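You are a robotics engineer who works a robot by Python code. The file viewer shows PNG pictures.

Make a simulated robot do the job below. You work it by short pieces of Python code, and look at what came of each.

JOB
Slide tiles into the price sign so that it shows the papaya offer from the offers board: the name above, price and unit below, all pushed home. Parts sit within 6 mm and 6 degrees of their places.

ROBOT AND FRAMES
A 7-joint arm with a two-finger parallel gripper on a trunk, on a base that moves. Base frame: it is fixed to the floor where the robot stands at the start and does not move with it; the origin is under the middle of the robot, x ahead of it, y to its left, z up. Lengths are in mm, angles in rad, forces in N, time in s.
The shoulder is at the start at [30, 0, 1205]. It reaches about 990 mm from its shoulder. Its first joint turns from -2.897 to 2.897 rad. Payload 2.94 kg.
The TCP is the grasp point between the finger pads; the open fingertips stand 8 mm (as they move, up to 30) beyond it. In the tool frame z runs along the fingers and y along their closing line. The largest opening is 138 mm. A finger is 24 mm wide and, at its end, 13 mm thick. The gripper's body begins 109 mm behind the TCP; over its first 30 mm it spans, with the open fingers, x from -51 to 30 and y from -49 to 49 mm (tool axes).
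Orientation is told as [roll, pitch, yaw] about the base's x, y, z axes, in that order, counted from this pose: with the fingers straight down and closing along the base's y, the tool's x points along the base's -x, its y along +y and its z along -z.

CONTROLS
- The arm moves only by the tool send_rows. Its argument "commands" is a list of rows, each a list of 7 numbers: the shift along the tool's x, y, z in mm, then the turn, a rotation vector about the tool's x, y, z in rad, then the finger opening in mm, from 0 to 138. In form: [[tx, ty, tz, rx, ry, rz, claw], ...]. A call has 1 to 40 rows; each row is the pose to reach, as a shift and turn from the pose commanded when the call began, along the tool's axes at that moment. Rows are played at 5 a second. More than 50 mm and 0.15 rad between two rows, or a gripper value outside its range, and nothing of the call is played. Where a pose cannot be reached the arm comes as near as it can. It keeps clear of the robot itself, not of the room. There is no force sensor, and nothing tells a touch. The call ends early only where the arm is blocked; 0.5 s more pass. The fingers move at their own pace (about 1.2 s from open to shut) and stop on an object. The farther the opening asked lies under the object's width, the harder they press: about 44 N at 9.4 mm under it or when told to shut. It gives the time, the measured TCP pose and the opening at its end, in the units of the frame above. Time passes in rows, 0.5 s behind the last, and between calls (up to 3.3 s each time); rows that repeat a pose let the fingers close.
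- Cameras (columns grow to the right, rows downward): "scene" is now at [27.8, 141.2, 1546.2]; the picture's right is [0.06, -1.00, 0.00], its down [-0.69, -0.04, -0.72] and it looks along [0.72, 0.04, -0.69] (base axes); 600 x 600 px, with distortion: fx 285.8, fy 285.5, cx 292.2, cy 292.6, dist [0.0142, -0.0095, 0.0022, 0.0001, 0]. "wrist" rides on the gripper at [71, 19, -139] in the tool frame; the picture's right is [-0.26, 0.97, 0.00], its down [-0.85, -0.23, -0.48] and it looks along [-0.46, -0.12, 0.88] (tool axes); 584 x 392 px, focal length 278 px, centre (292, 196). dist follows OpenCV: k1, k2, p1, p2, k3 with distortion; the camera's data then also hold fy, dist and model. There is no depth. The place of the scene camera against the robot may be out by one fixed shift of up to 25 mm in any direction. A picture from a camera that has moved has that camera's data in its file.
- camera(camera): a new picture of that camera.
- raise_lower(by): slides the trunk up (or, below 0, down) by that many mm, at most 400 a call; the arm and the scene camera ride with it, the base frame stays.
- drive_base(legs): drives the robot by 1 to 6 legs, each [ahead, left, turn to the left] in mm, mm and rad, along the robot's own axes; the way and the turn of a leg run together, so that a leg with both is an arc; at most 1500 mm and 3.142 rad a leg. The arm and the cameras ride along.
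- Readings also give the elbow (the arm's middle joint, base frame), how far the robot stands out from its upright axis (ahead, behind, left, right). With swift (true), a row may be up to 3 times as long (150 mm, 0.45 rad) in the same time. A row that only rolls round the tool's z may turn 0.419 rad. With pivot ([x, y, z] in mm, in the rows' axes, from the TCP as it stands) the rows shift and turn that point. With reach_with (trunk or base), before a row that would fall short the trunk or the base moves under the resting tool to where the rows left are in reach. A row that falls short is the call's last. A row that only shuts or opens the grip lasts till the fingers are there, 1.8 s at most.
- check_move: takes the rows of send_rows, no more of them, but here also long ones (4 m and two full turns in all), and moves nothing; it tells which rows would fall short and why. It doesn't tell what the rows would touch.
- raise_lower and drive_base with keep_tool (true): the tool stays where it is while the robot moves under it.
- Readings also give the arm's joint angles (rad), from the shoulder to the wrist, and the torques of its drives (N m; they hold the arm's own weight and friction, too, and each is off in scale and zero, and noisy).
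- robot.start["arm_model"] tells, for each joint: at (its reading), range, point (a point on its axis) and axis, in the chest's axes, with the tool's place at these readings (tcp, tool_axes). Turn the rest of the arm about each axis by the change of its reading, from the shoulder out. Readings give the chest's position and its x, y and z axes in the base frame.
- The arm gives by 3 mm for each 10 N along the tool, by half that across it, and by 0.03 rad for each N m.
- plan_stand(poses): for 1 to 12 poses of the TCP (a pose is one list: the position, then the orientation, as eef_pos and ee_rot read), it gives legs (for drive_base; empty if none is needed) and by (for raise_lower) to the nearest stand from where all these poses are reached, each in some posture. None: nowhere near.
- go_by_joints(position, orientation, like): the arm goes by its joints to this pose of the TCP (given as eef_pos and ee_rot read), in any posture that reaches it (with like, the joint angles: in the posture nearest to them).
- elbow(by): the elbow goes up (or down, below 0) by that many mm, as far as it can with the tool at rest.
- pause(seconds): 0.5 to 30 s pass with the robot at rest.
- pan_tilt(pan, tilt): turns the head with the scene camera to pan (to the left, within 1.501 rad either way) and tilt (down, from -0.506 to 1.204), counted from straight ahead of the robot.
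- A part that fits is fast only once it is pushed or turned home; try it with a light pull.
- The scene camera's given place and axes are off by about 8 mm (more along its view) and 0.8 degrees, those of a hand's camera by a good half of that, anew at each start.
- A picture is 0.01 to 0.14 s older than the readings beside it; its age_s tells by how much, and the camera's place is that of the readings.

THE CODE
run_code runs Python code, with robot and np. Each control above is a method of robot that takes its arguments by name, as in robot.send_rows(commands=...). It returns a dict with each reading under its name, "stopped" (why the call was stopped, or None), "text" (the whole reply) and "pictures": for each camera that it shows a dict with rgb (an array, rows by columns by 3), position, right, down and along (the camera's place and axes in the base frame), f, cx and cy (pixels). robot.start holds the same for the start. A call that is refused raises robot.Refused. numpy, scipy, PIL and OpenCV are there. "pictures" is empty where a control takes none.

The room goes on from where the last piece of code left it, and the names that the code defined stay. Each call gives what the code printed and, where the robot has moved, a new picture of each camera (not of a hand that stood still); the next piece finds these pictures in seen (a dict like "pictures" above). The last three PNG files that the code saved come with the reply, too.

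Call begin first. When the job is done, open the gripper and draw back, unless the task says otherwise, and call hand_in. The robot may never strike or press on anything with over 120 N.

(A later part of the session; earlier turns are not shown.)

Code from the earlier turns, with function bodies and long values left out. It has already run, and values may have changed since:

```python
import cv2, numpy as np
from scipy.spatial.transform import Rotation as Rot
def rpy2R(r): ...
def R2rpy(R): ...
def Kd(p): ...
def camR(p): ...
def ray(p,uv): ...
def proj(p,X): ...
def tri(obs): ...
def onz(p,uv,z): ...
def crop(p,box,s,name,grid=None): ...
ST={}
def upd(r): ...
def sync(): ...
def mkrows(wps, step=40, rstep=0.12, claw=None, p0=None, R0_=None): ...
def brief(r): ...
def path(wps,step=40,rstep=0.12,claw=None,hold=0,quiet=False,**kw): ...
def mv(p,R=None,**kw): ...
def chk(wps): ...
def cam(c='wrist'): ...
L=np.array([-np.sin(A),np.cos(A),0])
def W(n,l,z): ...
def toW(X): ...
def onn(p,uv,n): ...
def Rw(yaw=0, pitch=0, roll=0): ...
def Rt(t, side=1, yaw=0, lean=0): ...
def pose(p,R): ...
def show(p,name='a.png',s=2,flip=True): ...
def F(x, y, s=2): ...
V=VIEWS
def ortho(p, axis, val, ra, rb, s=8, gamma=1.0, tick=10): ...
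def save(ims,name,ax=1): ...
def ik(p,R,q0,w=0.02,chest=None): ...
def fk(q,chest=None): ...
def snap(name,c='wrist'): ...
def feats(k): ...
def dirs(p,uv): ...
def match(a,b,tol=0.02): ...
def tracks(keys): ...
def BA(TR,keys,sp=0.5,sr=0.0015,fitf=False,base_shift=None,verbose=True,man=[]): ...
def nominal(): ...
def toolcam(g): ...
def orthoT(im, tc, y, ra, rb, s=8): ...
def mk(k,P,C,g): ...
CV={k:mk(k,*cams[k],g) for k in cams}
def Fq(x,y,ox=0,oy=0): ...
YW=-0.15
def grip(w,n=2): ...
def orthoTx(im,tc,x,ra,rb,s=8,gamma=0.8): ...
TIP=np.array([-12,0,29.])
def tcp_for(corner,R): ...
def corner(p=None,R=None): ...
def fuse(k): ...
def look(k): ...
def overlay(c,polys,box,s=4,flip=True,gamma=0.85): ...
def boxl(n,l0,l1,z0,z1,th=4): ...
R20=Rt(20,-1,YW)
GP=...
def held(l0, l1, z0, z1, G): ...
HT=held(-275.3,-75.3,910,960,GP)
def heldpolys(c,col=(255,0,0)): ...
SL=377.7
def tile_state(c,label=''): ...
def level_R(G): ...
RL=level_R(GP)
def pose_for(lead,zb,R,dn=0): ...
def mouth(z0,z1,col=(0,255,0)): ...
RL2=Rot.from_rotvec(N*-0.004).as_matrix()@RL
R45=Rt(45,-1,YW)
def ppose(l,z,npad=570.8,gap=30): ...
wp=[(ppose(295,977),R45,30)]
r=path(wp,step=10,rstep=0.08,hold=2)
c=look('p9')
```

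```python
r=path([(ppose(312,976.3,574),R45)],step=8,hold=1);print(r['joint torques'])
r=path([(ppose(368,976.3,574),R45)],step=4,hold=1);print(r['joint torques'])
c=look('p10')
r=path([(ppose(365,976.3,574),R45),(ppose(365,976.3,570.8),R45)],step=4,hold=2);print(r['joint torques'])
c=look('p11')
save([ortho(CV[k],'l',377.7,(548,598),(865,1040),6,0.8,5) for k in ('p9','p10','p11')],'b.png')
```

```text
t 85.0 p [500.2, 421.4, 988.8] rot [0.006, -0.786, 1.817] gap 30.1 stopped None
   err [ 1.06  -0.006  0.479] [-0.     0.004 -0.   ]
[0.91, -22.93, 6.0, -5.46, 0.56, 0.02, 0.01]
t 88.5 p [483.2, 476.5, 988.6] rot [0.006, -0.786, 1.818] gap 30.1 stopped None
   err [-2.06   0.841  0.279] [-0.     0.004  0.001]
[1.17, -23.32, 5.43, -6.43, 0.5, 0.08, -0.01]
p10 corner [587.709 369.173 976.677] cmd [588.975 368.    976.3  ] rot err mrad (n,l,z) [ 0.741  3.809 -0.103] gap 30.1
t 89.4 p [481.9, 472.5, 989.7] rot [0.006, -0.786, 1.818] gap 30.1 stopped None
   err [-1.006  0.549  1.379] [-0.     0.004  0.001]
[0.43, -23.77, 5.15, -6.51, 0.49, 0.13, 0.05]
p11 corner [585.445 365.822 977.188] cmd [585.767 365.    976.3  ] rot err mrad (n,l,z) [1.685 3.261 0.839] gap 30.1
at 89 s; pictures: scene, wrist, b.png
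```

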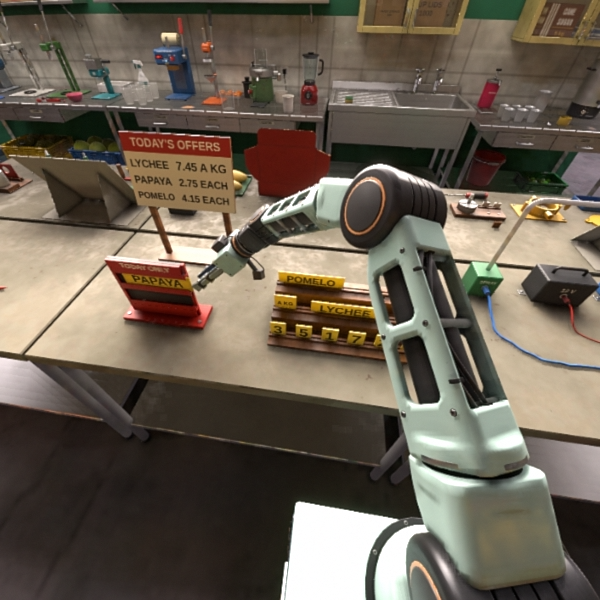

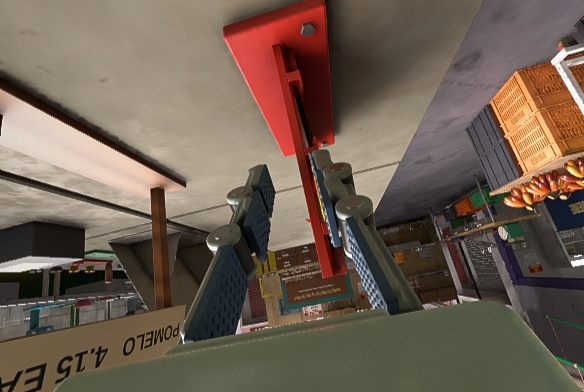

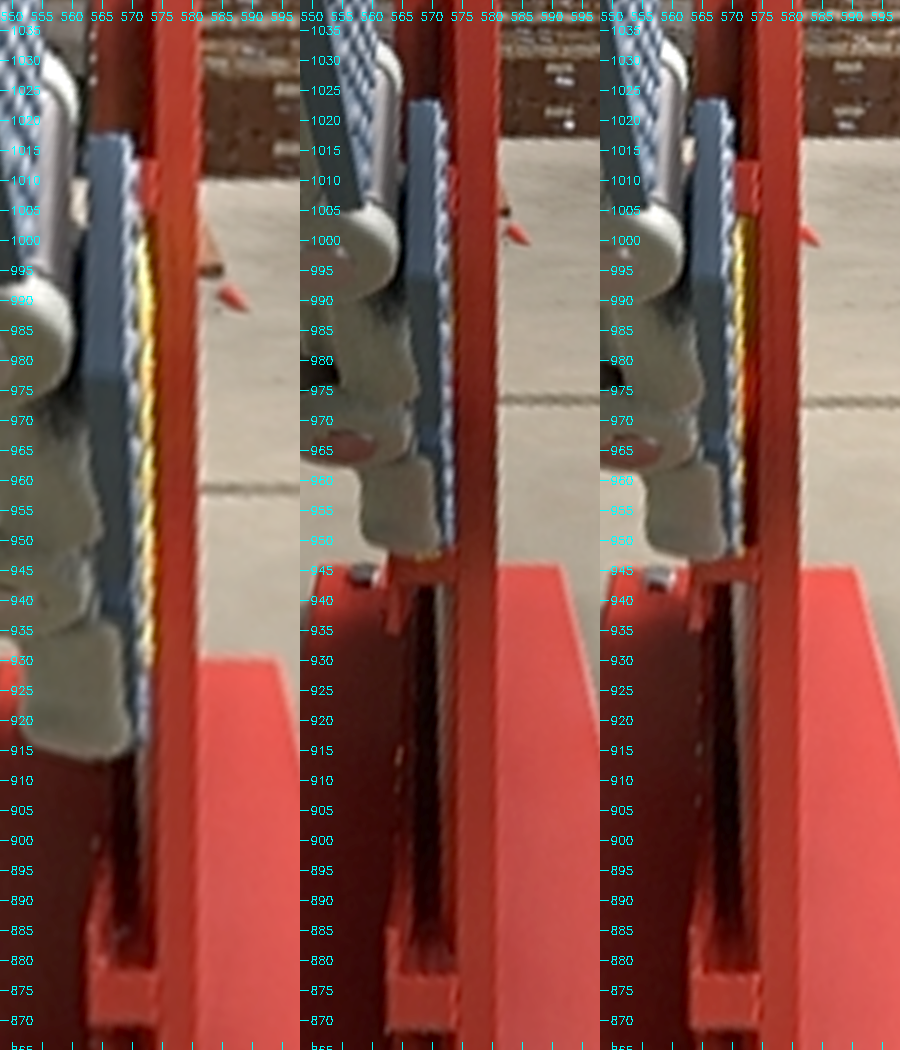

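```python
def jac(q):
    p,R,_=fk(q);J=np.zeros((6,7))
    for i in range(7):
        d=np.array(q,float);d[i]+=1e-4;p2,R2,_=fk(d);J[:3,i]=(p2-p)/1e-4/1000;J[3:,i]=Rot.from_matrix(R2@R.T).as_rotvec()/1e-4
    return J
def pushlog(ls,z,npad,R=None):
    t0=None
    for l in ls:
        r=path([(ppose(l,z,npad),R45)],step=3,hold=1,quiet=True)
        tq=np.array(r['joint torques']);q=r['joint angles']
        if t0 is None:t0=tq
        J=jac(q);a=J[:3].T@L
        Fl=(a@(tq-t0))/(a@a)
        cc=(corner()+corner(*fk(q)[:2])-FKO)/2
        print(l,'meas',cc,'lag',round(l-cc[1],1),'F~',round(Fl,1),tq,r['gap'] if 'gap' in r else r['finger_gap'],r['stopped'])
        if Fl>14 or l-cc[1]>3 or r['stopped']: break
FKO=np.mean([toW(V[k]['fk'][0]-V[k]['tp']) for k in ('p5','p6','p7','p8','p9','p10','p11')],0);print(FKO)
pushlog([374,380,383,385,386.5,388,389.5,391],976.0,571.3)
c=look('p12');show(c,'a.png')
```

```text
[ 0.014 -0.763 -0.169]
374 meas [586.452 375.102 977.624] lag -1.1 F~ 0.0 [  0.4  -23.62   5.03  -6.11   0.48  -0.04   0.03] 30.1 None
380 meas [586.191 380.284 975.92 ] lag -0.3 F~ 0.2 [  1.07 -24.77   5.83  -6.42   0.58  -0.16   0.01] 30.1 None
383 meas [586.116 383.924 977.118] lag -0.9 F~ 0.1 [  0.15 -23.57   4.75  -6.61   0.45   0.04   0.02] 30.1 None
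385 meas [585.969 385.604 977.471] lag -0.6 F~ 0.7 [  0.07 -24.14   5.39  -5.9    0.55  -0.12   0.03] 30.1 None
386.5 meas [586.664 385.738 977.81 ] lag 0.8 F~ 3.8 [ -1.77 -24.29   6.51  -6.6    0.69   0.03   0.07] 30.1 None
388 meas [585.932 386.51  976.79 ] lag 1.5 F~ 6.2 [ -3.08 -24.28   7.67  -6.68   0.88  -0.06   0.06] 30.1 None
389.5 meas [585.781 386.625 976.766] lag 2.9 F~ 8.8 [ -4.73 -24.27   8.56  -6.89   1.05  -0.12   0.04] 30.1 None
391 meas [586.038 386.923 977.461] lag 4.1 F~ 12.3 [ -6.54 -24.79  10.03  -7.71   1.41  -0.7    0.14] 30.1 None
p12 corner [586.476 386.176 976.442] cmd [586.335 391.    976.   ] rot err mrad (n,l,z) [-4.24   3.741  7.107] gap 30.1
at 95 s; pictures: scene, wrist, a.png
```

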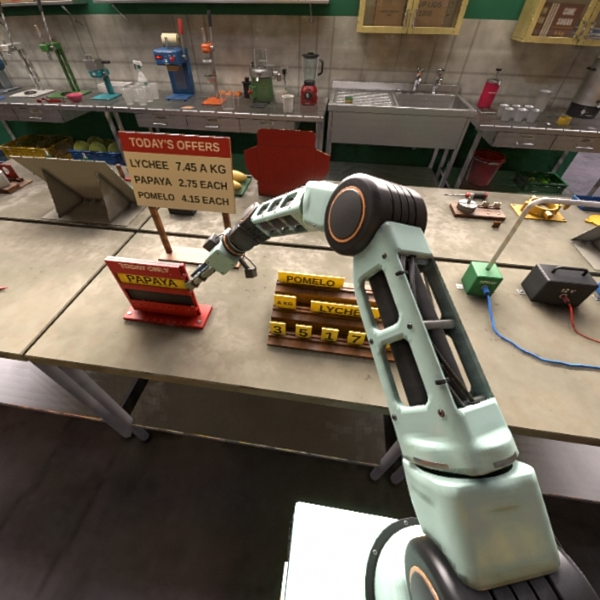

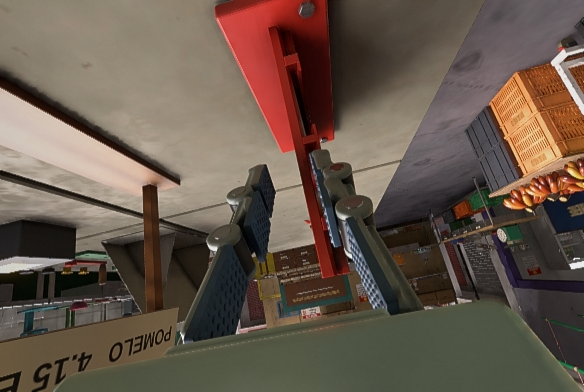

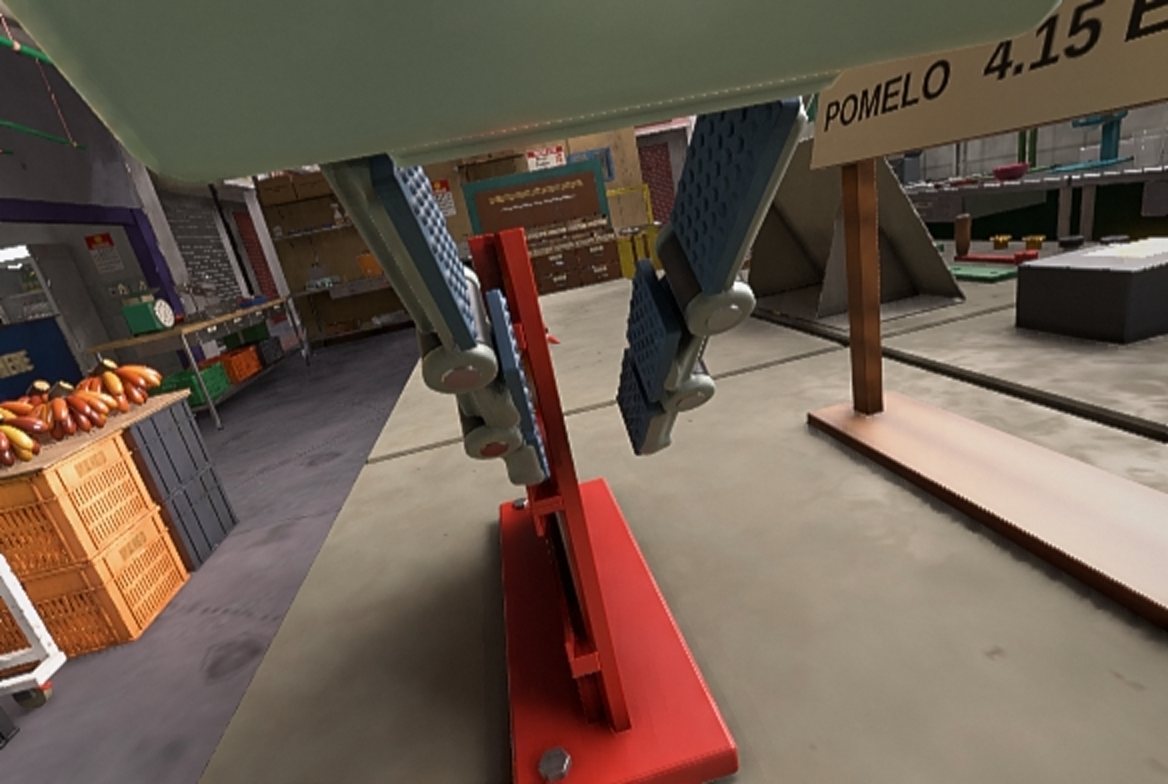

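```python
r=path([(ppose(378,976,571.0),R45),(ppose(340,976,571.0),R45)],step=8,hold=1)
c=look('p13');show(c,'b.png')
TILES={'2':(538.1,-200,-155,830,890),'7':(538.3,-125,-80,830,890),'5':(538.6,24.5,69.5,830,890),'E':(607.9,-275,-210,870,930)}
def hover(k,ov=13):
    n,l0,l1,z0,z1=TILES[k];gp=np.array([n+0.2,l0+ov,z1-22])
    wp=[(tcp_for([560,300,1000],R20),R20,20),(tcp_for([gp[0],gp[1]+30,max(1000,z1+70)],R20),R20),(tcp_for(gp+[0,0,70],R20),R20)]
    chk(wp+[(tcp_for(gp,R20),R20)])
    r=path(wp,step=35,rstep=0.1)
    r=mv(tcp_for(gp+[0,0,40],R20),R20,step=15,hold=2);print(r['joint angles'],r['elbow'])
    c=look('h'+k)
    save(overlay(c,[(P,(255,0,0)) for P in boxl(*TILES[k])],(210,60,380,300),4),'a.png')
    return gp
gp=hover('2')
```

```text
t 97.0 p [488.6, 448.7, 988.8] rot [0.006, -0.788, 1.819] gap 30.1 stopped None
   err [-0.696  0.919  0.779] [0.001 0.005 0.002]
p13 corner [585.003 340.475 976.835] cmd [585.902 340.    976.   ] rot err mrad (n,l,z) [2.088 3.812 0.31 ] gap 30.1
every row is in reach
t 101.7 p [572.2, -66.3, 961.8] rot [0.004, -0.353, 1.818] gap 19.9 stopped None
   err [-1.028  0.498  0.653] [ 0.003  0.005 -0.002]
t 102.5 p [572.5, -65.9, 932.5] rot [0.002, -0.351, 1.818] gap 19.9 stopped None
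   err [-0.728  0.898  1.353] [ 0.001  0.002 -0.003]
[0.367, 0.761, 0.089, 1.723, 0.386, 0.803, -2.152] [352.5, -161.6, 1442.1]
h2 corner [ 537.291 -186.246  908.968] cmd [ 538.3 -187.   908. ] rot err mrad (n,l,z) [ 1.651  1.431 -2.131] gap 19.9
at 103 s; pictures: scene, wrist, b.png, a.png
```

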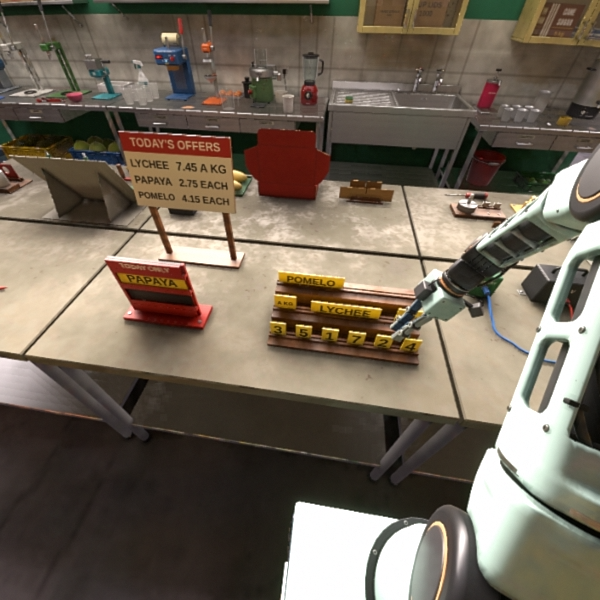

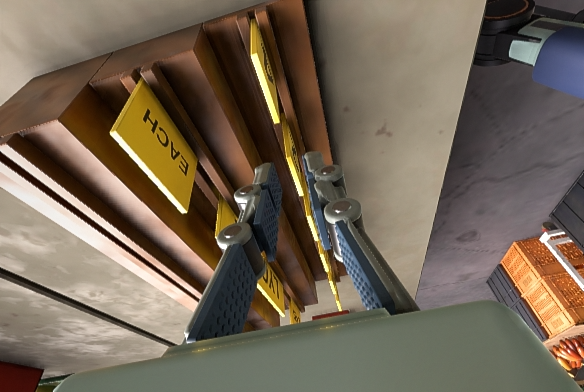

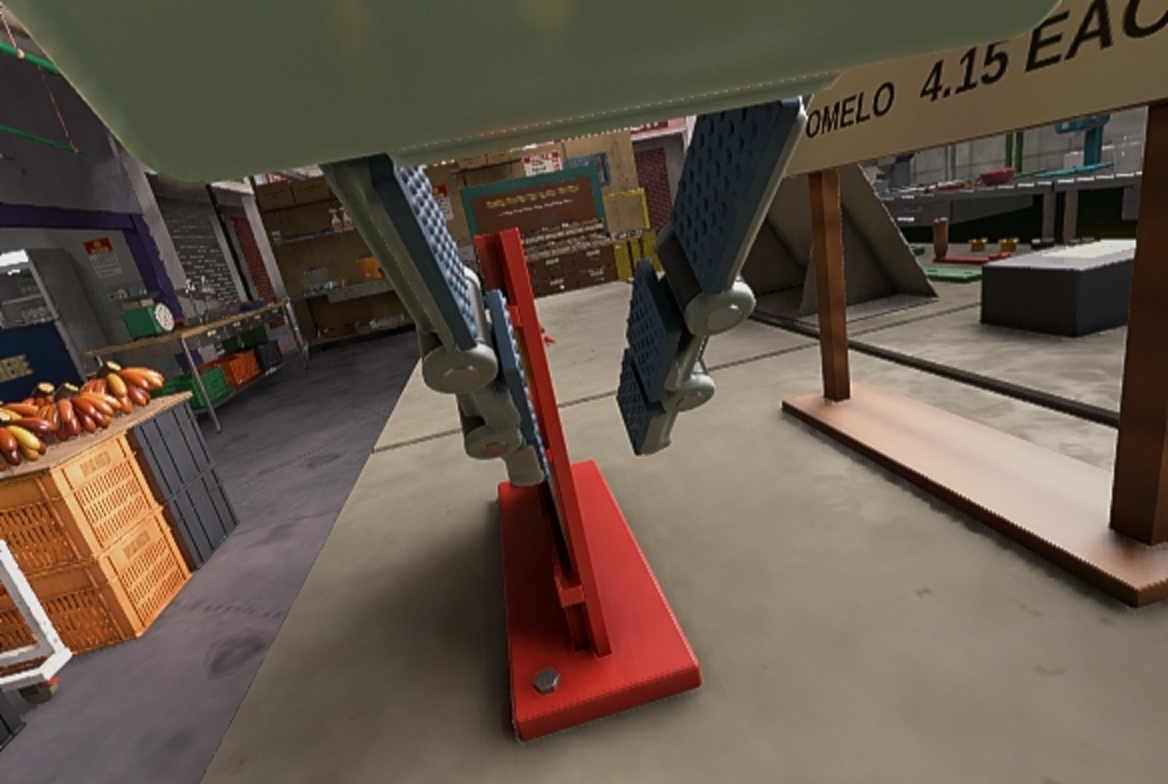

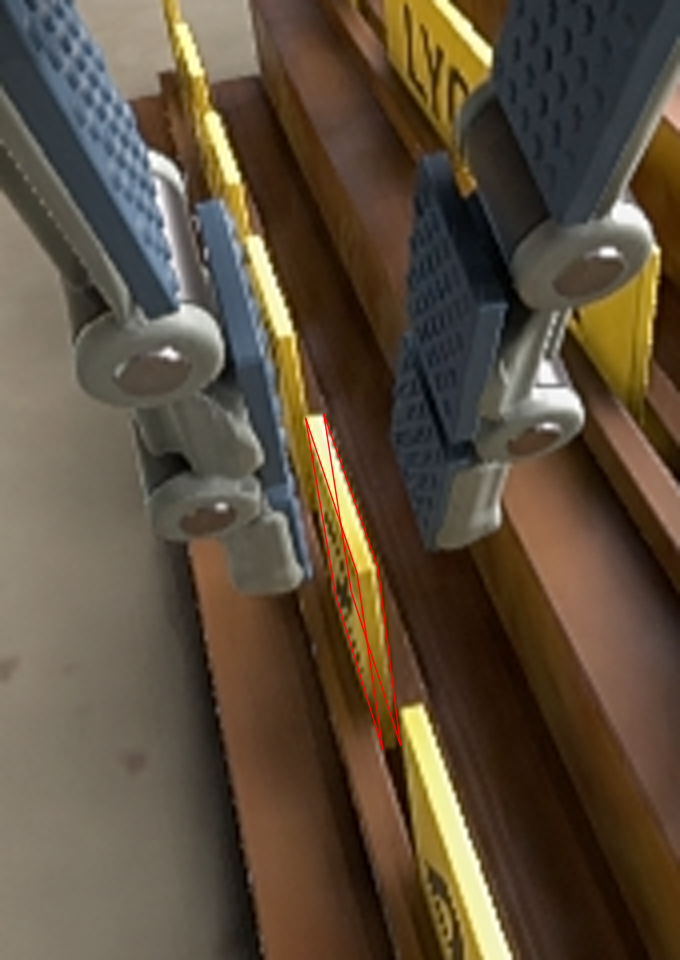

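```python
def pick(k,gp):
    global GP,HT,RL
    c=CV['h'+k];e=corner(c['tp'],c['tR'])-corner(ST['cp'],ST['cR'])
    r=mv(tcp_for(gp-0.6*e*[1,1,0],R20),R20,step=10,hold=2)
    c1=look(k+'a')
    grip(8);grip(0,3)
    c2=look(k+'b')
    GP=dict(tp=(c1['tp']+c2['tp']+ST['cp']+W(*e)*0.6)/3,tR=Rot.from_matrix([c1['tR'],c2['tR']]).mean().as_matrix())
    HT=held(*TILES[k][1:],GP);print(HT);RL=level_R(GP)
    r=mv(ST['cp']+[0,0,24],R20,step=6,hold=1)
    c3=look(k+'c')
    save([overlay(c1,[(P,(255,0,0)) for P in boxl(*TILES[k])],(240,90,340,250),5)]+[overlay(c,heldpolys(c),(240,90,340,250),5) for c in (c2,c3)],'a.png')
pick('2',gp)
```

```text
t 104.1 p [573.3, -67.0, 891.0] rot [0.0, -0.349, 1.818] gap 19.9 stopped None
   err [-0.627  0.084 -0.147] [-0.    -0.    -0.003]
2a corner [ 538.567 -187.073  867.825] cmd [ 538.905 -187.453  868.   ] rot err mrad (n,l,z) [ 0.133  1.302 -2.62 ] gap 19.9
t 104.9 p [573.1, -66.8, 891.1] rot [0.0, -0.349, 1.818] gap 7.4 stopped None
t 106.1 p [573.1, -66.9, 891.0] rot [0.002, -0.349, 1.818] gap 4.2 stopped None
2b corner [ 538.41  -186.945  867.807] cmd [ 538.905 -187.453  868.   ] rot err mrad (n,l,z) [-0.189  1.519 -3.073] gap 4.2
[[ 13.23    0.3    60.331]
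 [-29.056   0.3    75.721]
 [-49.575   0.3    19.339]
 [ -7.289   0.3     3.949]
 [ 13.23    0.3    60.331]]
t 107.3 p [572.6, -65.3, 915.4] rot [0.0, -0.349, 1.818] gap 4.2 stopped None
   err [-1.327  1.784  0.253] [-0.    -0.    -0.003]
2c corner [ 537.453 -186.056  892.264] cmd [ 538.905 -187.453  892.   ] rot err mrad (n,l,z) [-0.822  0.504 -3.549] gap 4.2
at 107 s; pictures: scene, wrist, a.png
```

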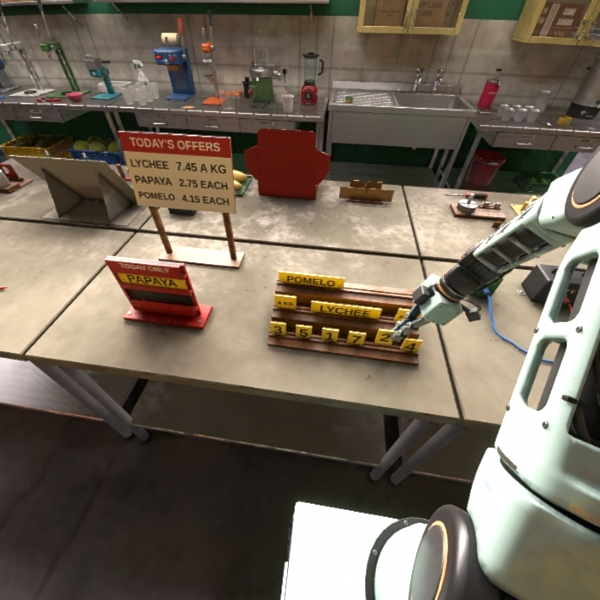

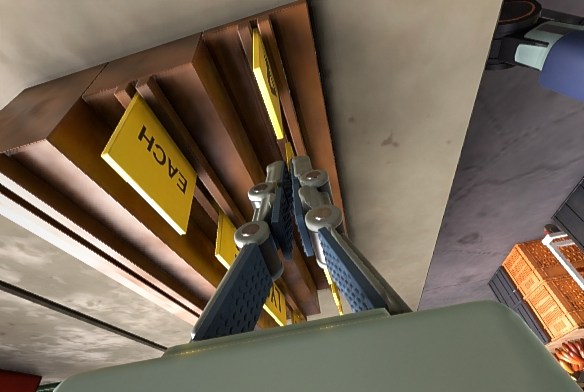

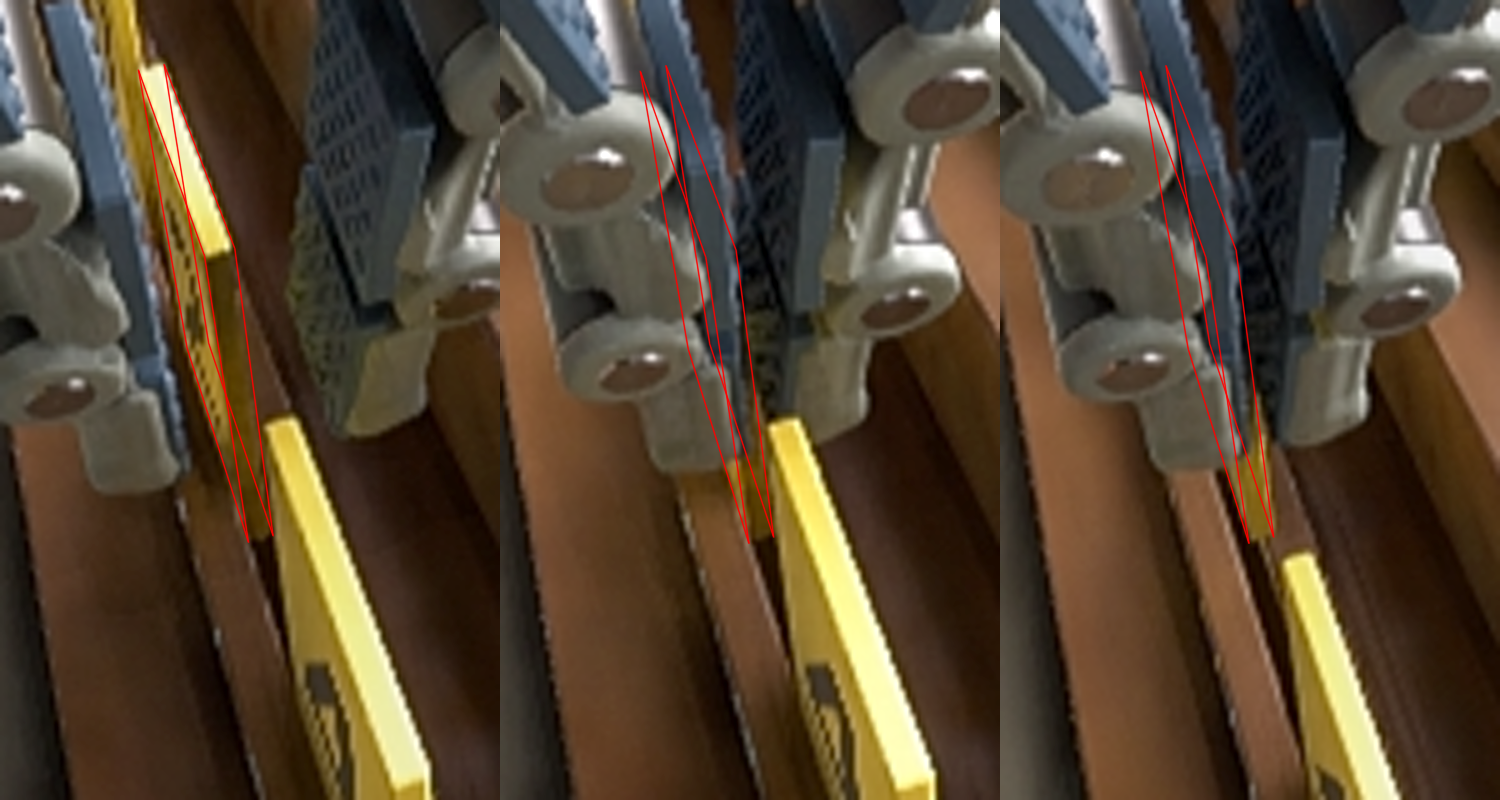

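```python
SN=569.5;ZB=880.3
def carry(k,lead=368):
    l1=TILES[k][2];zb=max(925,TILES[k][4]+30)
    p0=ST['cp']+[0,0,zb-TILES[k][3]-24]
    wp=[(p0,R20),(pose_for(max(l1+40,0),zb,RL,-10),RL),(pose_for(290,zb-10,RL),RL),(pose_for(345,ZB,RL),RL)]
    chk(wp+[(pose_for(410,ZB,RL),RL)])
    r=path(wp,step=28,hold=0)
    if r['stopped']: return
    r=mv(pose_for(lead,ZB,RL),RL,step=6,hold=2);print(r['joint angles'],r['elbow'])
    c=look(k+'d');tile_state(c)
    save([overlay(c,heldpolys(c)+mouth(877.8,942.5),(260,120,350,260),7),overlay(c,[],(260,120,350,260),7)],'a.png')
    save([ortho(c,'l',377.7,(548,598),(855,1040),6,0.7,5)],'b.png')
carry('2')
```

```text
every row is in reach
t 112.3 p [477.4, 425.7, 940.0] rot [0.0, -0.349, 1.818] gap 4.2 stopped None
   err [-0.973  0.585 -1.518] [-0.    -0.    -0.003]
t 113.5 p [471.9, 446.5, 942.9] rot [0.0, -0.349, 1.818] gap 4.2 stopped None
   err [-0.772 -0.898  1.382] [-0.    -0.    -0.003]
[-0.578, 1.042, 0.073, 1.098, 0.304, 0.82, -1.143] [302.6, 112.1, 1353.4]
2d corner [568.636 335.368 919.152] cmd [569.691 335.994 918.371] rot err mrad (n,l,z) [ 0.217  0.09  -2.131] gap 4.2
 BR [568.271 322.384 881.079] BL [568.484 367.383 881.089] TL [568.49  367.37  941.089] TR [568.276 322.371 941.079]
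at 114 s; pictures: scene, wrist, a.png, b.png
```

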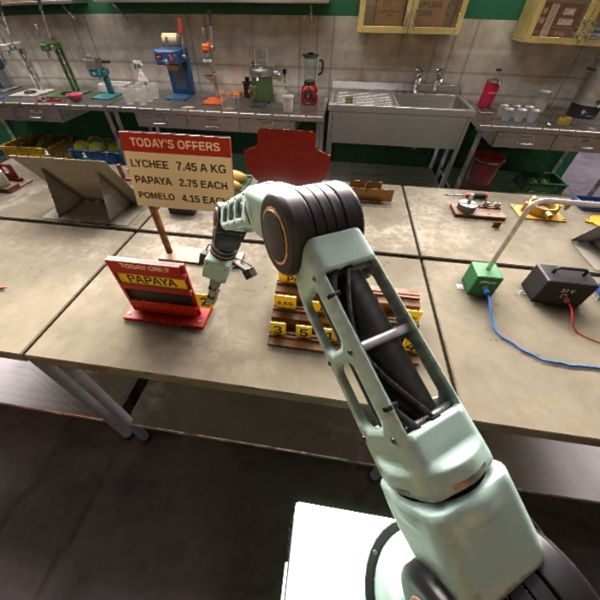

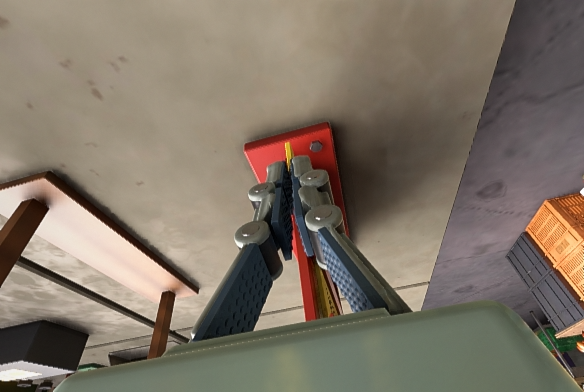

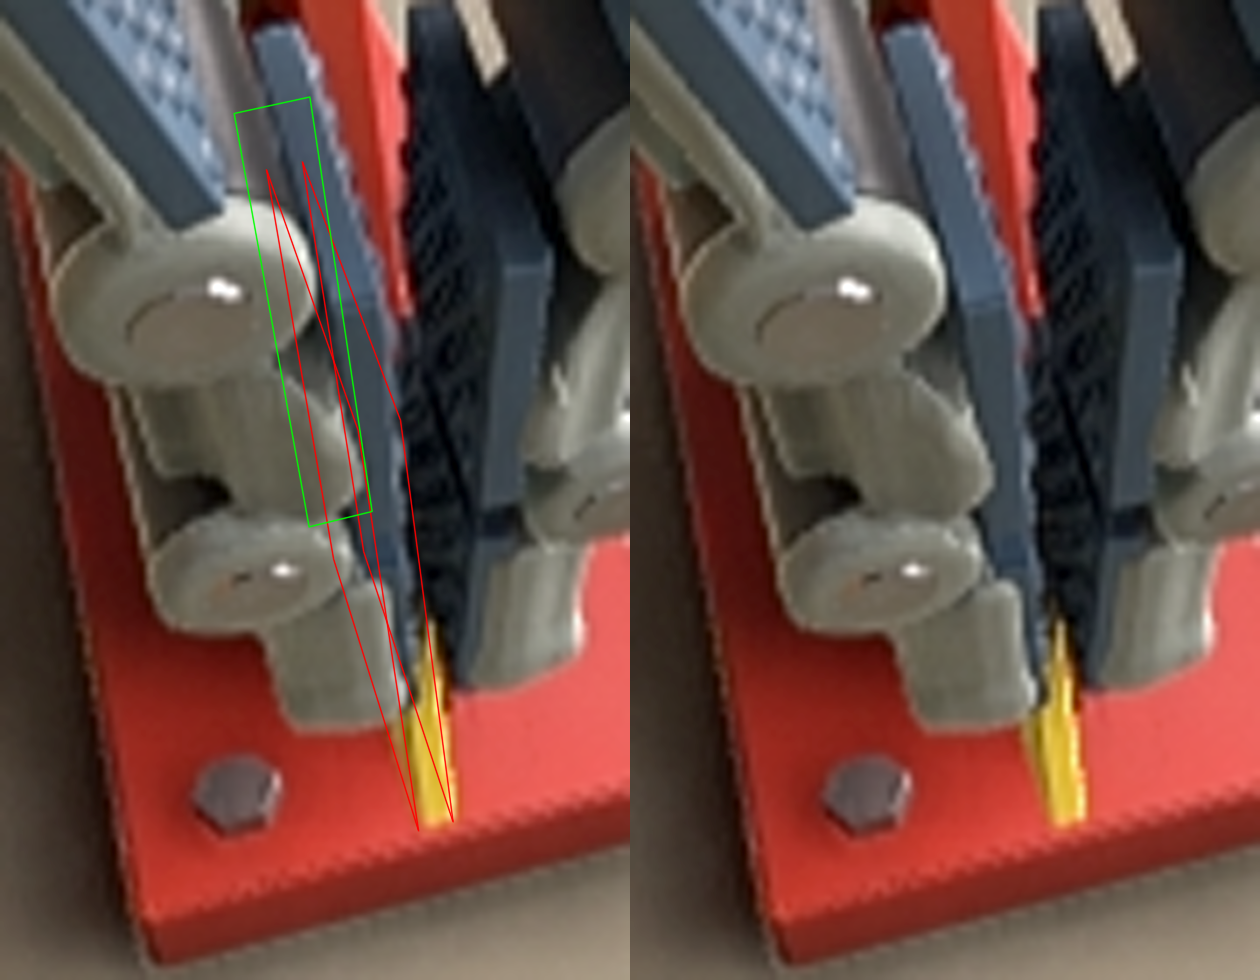

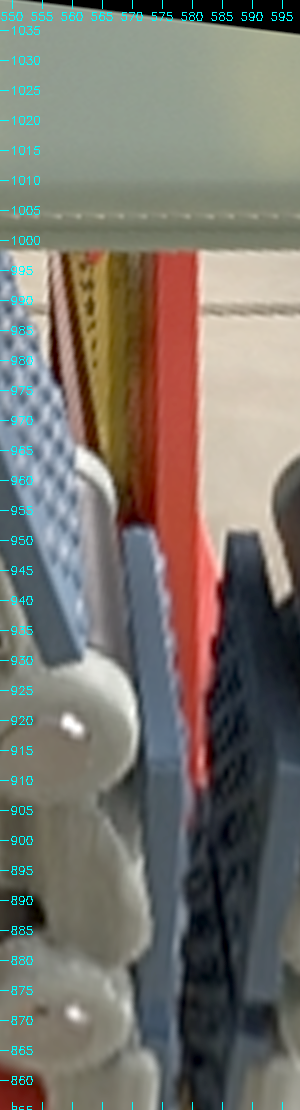

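```python
def insert(k,leads,dn=0.0,dz=0.0):
    t0=np.array(ST['r']['joint torques'])
    for l in leads:
        r=mv(pose_for(l,ZB+dz,RL,dn),RL,step=3,hold=1,quiet=True)
        tq=np.array(r['joint torques']);q=r['joint angles'];a=jac(q)[:3].T@L;Fl=(a@(tq-t0))/(a@a)
        pf,Rf,_=fk(q);pm=(ST['p']+pf-W(*FKO))/2;P=toW(HT@ST['R'].T+pm)
        print(l,'BL',P[1],'corner',corner(pm,ST['R']),'F~',round(Fl,1),tq,r['finger_gap'],r['stopped'])
        if Fl>7 or l-P[1][1]>2.5 or r['stopped']: print('RESIST');break
    c=look(k+'e');tile_state(c)
    save([overlay(c,heldpolys(c)+mouth(877.8,942.5),(260,120,350,260),7),overlay(c,[],(260,120,350,260),7)],'a.png')
insert('2',[373,379,384,390,398,406.5],0.6,-0.5)
```

```text
373 BL [569.757 373.835 879.91 ] corner [569.963 341.829 917.982] F~ 0.0 [  0.5  -25.18   0.85  -6.71   0.24  -0.39   0.  ] 4.2 None
379 BL [570.588 379.308 880.886] corner [570.7   347.303 918.958] F~ 0.0 [  0.66 -24.83   1.02  -7.05   0.26  -0.22   0.01] 4.2 None
384 BL [571.207 384.262 881.026] corner [571.319 352.257 919.098] F~ 0.4 [  0.65 -25.93   1.16  -6.76   0.33  -0.43   0.04] 4.2 None
390 BL [570.145 391.891 880.585] corner [570.415 359.885 918.656] F~ -0.4 [  1.08 -26.07   0.16  -7.37   0.2   -0.99   0.09] 4.2 None
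398 BL [571.042 398.077 881.392] corner [571.312 366.072 919.463] F~ -0.6 [  1.65 -25.9    0.27  -8.18   0.2   -1.02   0.07] 4.2 None
406.5 BL [570.7   408.022 881.095] corner [570.969 376.017 919.167] F~ -0.6 [  2.03 -26.84   0.6   -7.76   0.27  -0.76   0.02] 4.2 None
2e corner [570.786 376.204 918.566] cmd [570.391 374.494 917.871] rot err mrad (n,l,z) [-0.137  1.554 -0.121] gap 4.2
 BR [570.392 363.206 880.498] BL [570.515 408.205 880.491] TL [570.608 408.213 940.491] TR [570.485 363.214 940.497]
at 119 s; pictures: scene, wrist, a.png
```

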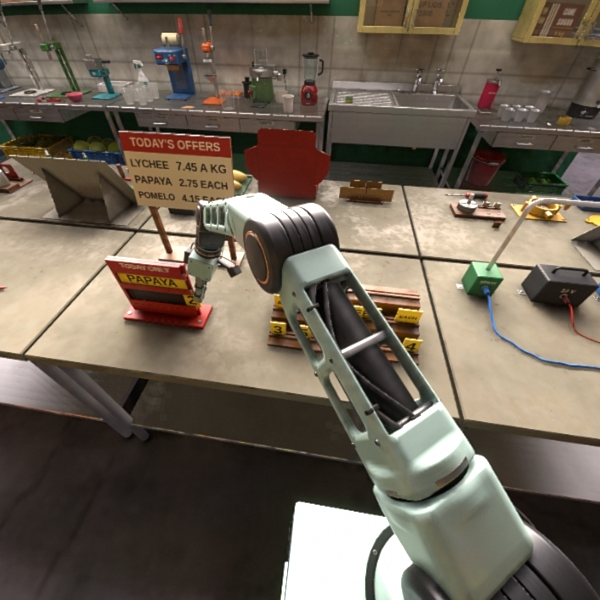

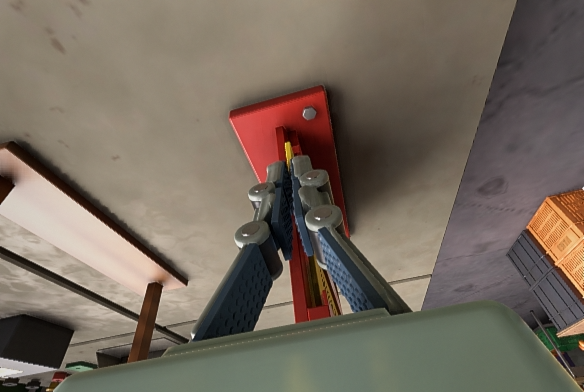

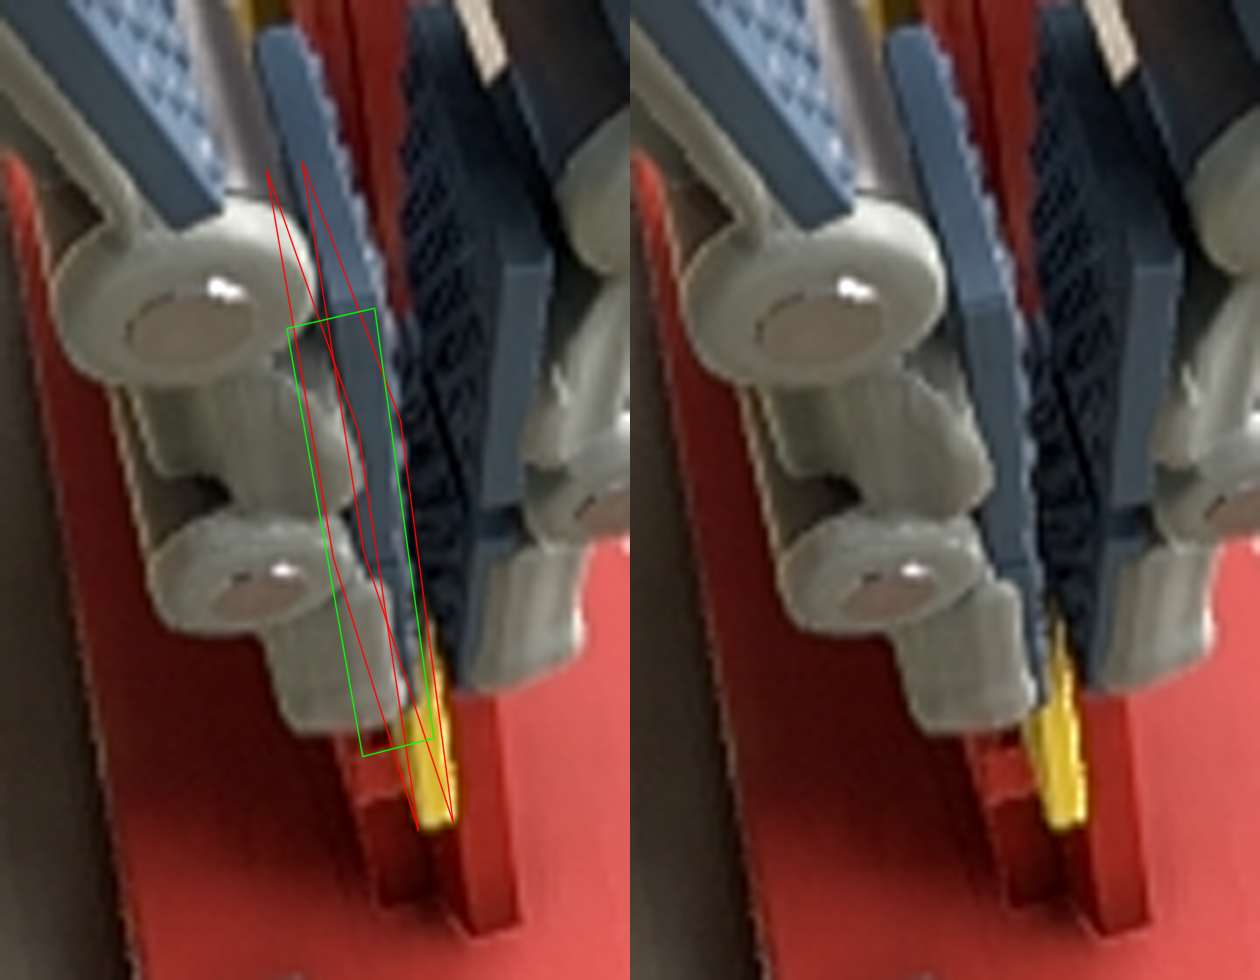

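```python
def release(k):
    grip(12);c1=look(k+'f')
    r=mv(ST['cp']-L*30,None,step=8,hold=0)
    c2=look(k+'g')
    tail=toW(HT@CV[k+'e']['tR'].T+CV[k+'e']['tp'])[0][1]
    r=path([(ppose(tail-18,909.5,573.5),R45,30)],step=8,rstep=0.08,hold=2);print(r['joint angles'],r['elbow'])
    c3=look(k+'h')
    w=TILES[k][2]-TILES[k][1]
    save([overlay(c,[(P,(255,0,0)) for P in boxl(569.6,tail,tail+w,880,940)],(260,110,350,270),6) for c in (c1,c2,c3)],'a.png')
    s=cam('scene');crop(s,(95,240,245,340),7,'b.png')
    return tail
tail=release('2')
```

```text
t 119.5 p [464.4, 486.7, 942.3] rot [0.002, -0.349, 1.82] gap 11.7 stopped None
2f corner [570.857 376.114 918.639] cmd [570.391 374.494 917.871] rot err mrad (n,l,z) [ 0.396  1.204 -0.606] gap 11.7
t 120.8 p [471.4, 457.9, 941.1] rot [0.003, -0.351, 1.817] gap 11.7 stopped None
   err [0.179 2.098 0.082] [ 0.001  0.003 -0.003]
2g corner [570.193 346.409 918.409] cmd [570.391 344.494 917.871] rot err mrad (n,l,z) [ 1.888  1.465 -1.532] gap 11.7
t 122.5 p [489.0, 454.6, 922.0] rot [-0.005, -0.788, 1.824] gap 30.0 stopped None
   err [-1.426  1.149  0.479] [ 0.003 -0.003 -0.001]
[-0.178, 1.166, 0.503, 1.264, 0.559, 0.539, -1.695] [385.6, 25.7, 1319.1]
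2h corner [587.774 345.913 910.224] cmd [588.416 345.206 909.5  ] rot err mrad (n,l,z) [ 1.914 -2.721 -1.494] gap 30.0
at 123 s; pictures: scene, wrist, a.png, b.png
```

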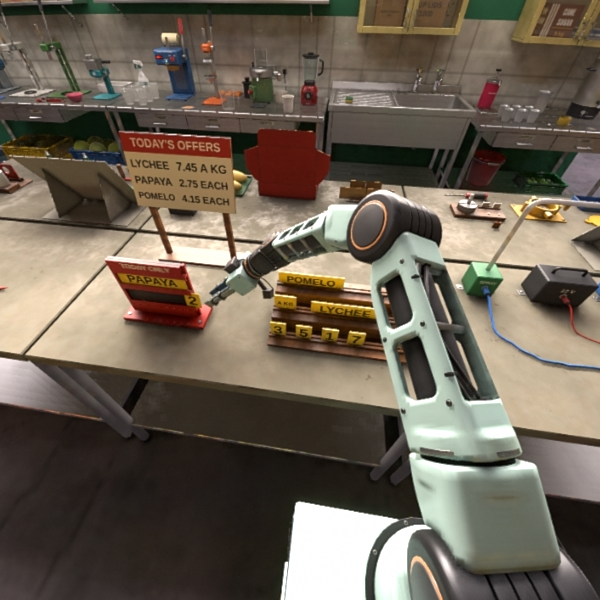

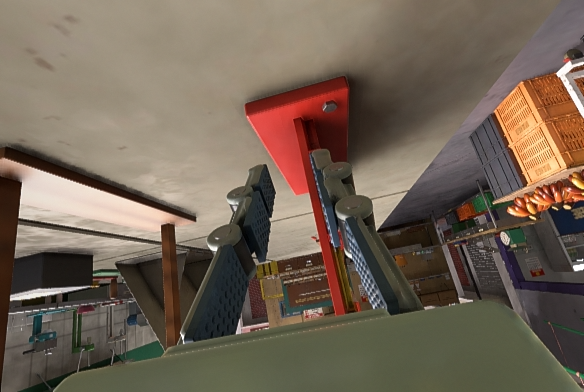

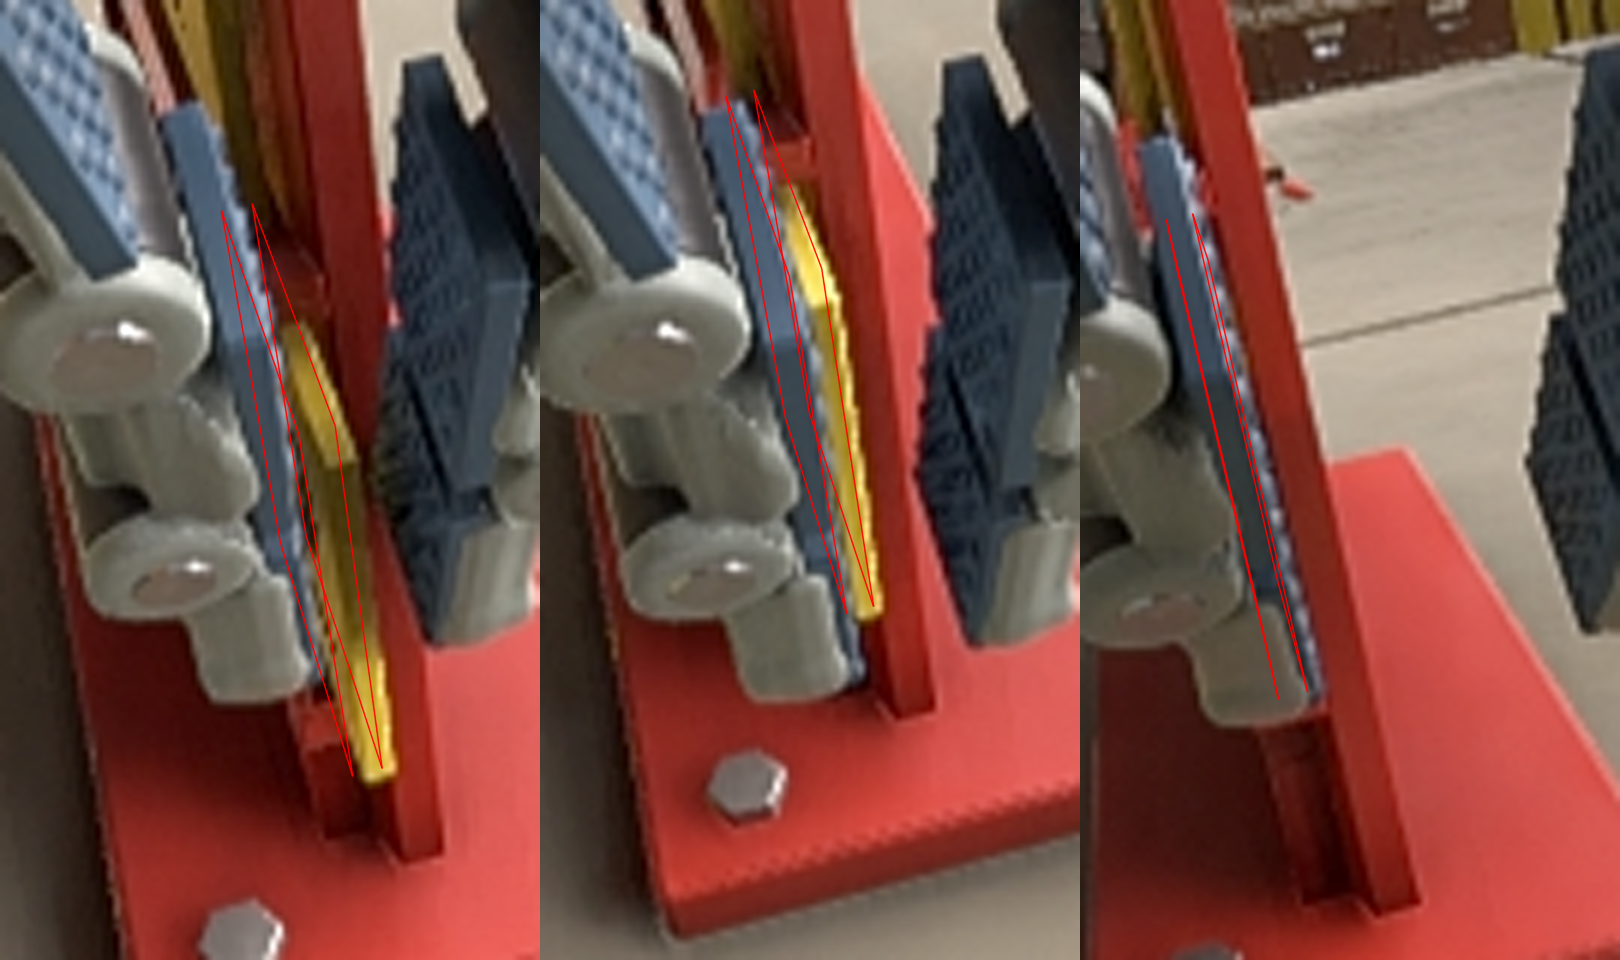

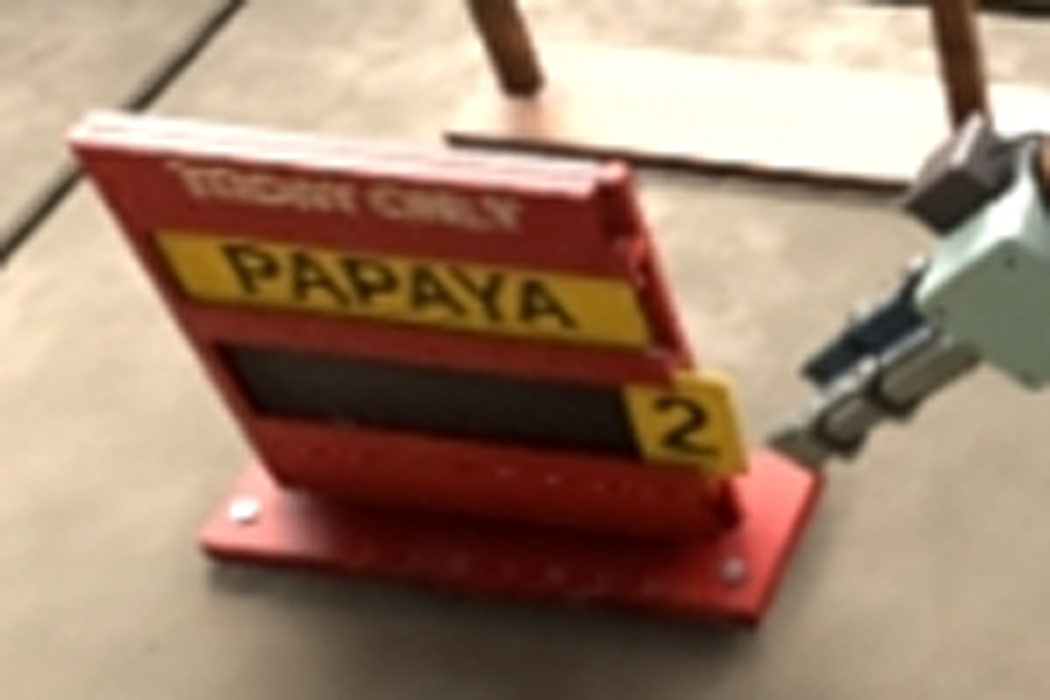

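```python
def pushin(k,tail):
    r=path([(ppose(tail-4,909,573.3),R45)],step=5,hold=0)
    pushlog([tail+2,369],909,573.0)
    pushlog([371],909,571.0)
    pushlog([375,379,383,386],909,571.0)
    c=look(k+'i')
    r=path([(ppose(378,909,570.8),R45),(ppose(345,909,570.8),R45)],step=8,hold=0)
    s=cam('scene');crop(s,(95,240,245,340),7,'b.png')
pushin('2',tail)
```

```text
t 123.5 p [487.1, 466.4, 920.8] rot [-0.004, -0.783, 1.822] gap 30.0 stopped None
   err [ 0.338 -0.564 -0.221] [-0.002 -0.003 -0.002]
365.20589210779025 meas [587.345 366.452 909.731] lag -1.2 F~ 0.0 [  0.63 -24.39   6.11  -5.46   0.46   0.03   0.04] 30.0 None
369 meas [588.288 369.142 908.295] lag -0.1 F~ -0.3 [  0.56 -24.21   5.73  -5.6    0.4   -0.02   0.06] 30.0 None
371 meas [585.3   371.835 910.303] lag -0.8 F~ 0.0 [  0.42 -24.61   5.85  -5.29   0.47   0.04   0.04] 30.0 None
375 meas [586.261 375.906 908.612] lag -0.9 F~ 0.0 [  0.68 -24.58   5.97  -5.45   0.48   0.    -0.01] 30.0 None
379 meas [585.386 379.852 909.472] lag -0.9 F~ 0.5 [  0.15 -24.79   5.82  -5.66   0.46   0.05   0.04] 30.0 None
383 meas [586.395 383.063 910.009] lag -0.1 F~ -0.2 [  0.46 -24.47   5.47  -5.71   0.42  -0.06   0.06] 30.0 None
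386 meas [585.255 386.227 908.593] lag -0.2 F~ 0.3 [  0.41 -24.25   6.01  -5.8    0.45  -0.07  -0.01] 30.0 None
2i corner [585.45  385.654 909.214] cmd [586.022 386.    909.   ] rot err mrad (n,l,z) [ 0.385 -2.338 -1.808] gap 30.0
t 130.6 p [488.3, 452.4, 920.9] rot [-0.004, -0.786, 1.821] gap 30.0 stopped None
   err [ 0.437 -0.175 -0.121] [ 0.001 -0.003 -0.003]
at 131 s; pictures: scene, wrist, b.png
```

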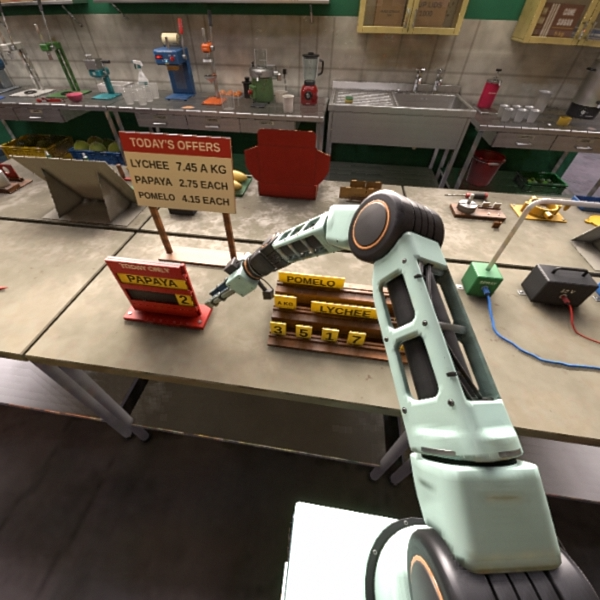

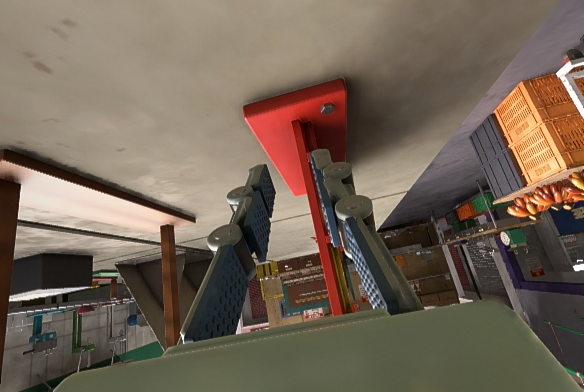

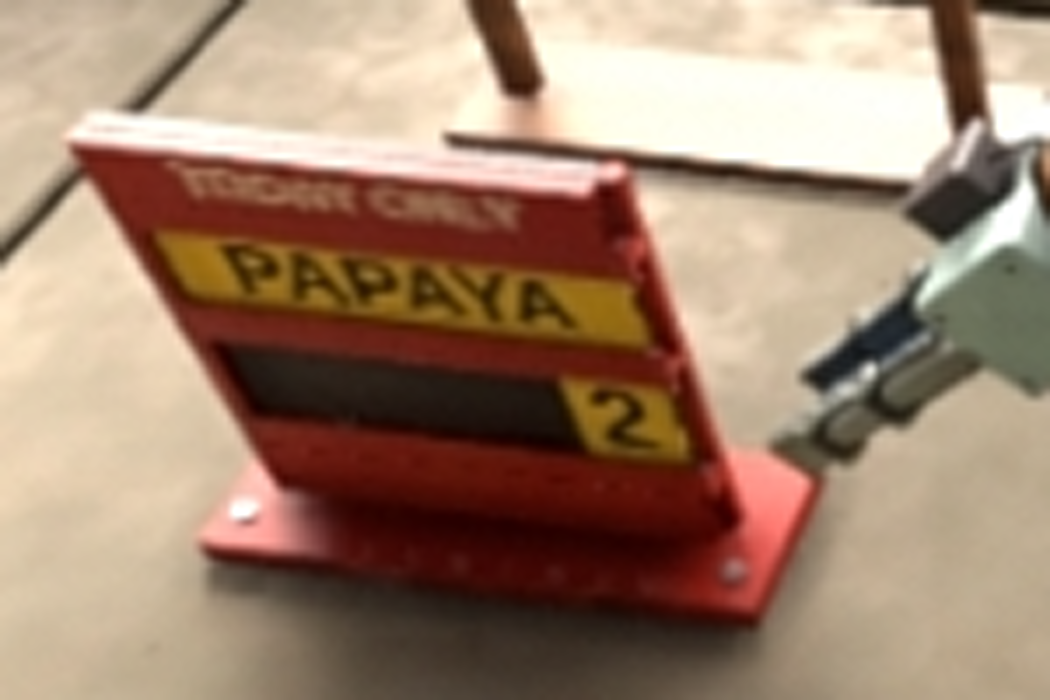

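```python
gp=hover('7',12.5)
```

```text
every row is in reach
t 134.7 p [555.1, 6.4, 961.6] rot [0.004, -0.355, 1.816] gap 20.3 stopped None
   err [0.332 1.021 0.453] [ 0.005  0.005 -0.004]
t 135.6 p [553.9, 6.6, 931.5] rot [0.004, -0.353, 1.816] gap 20.3 stopped None
   err [-0.868  1.221  0.353] [ 0.003  0.005 -0.004]
[0.248, 0.737, 0.115, 1.782, 0.415, 0.73, -2.047] [349.9, -130.3, 1449.9]
h7 corner [ 538.06  -111.362  908.136] cmd [ 538.5 -112.5  908. ] rot err mrad (n,l,z) [ 4.58   3.96  -3.373] gap 20.3
at 136 s; pictures: scene, wrist, a.png
```

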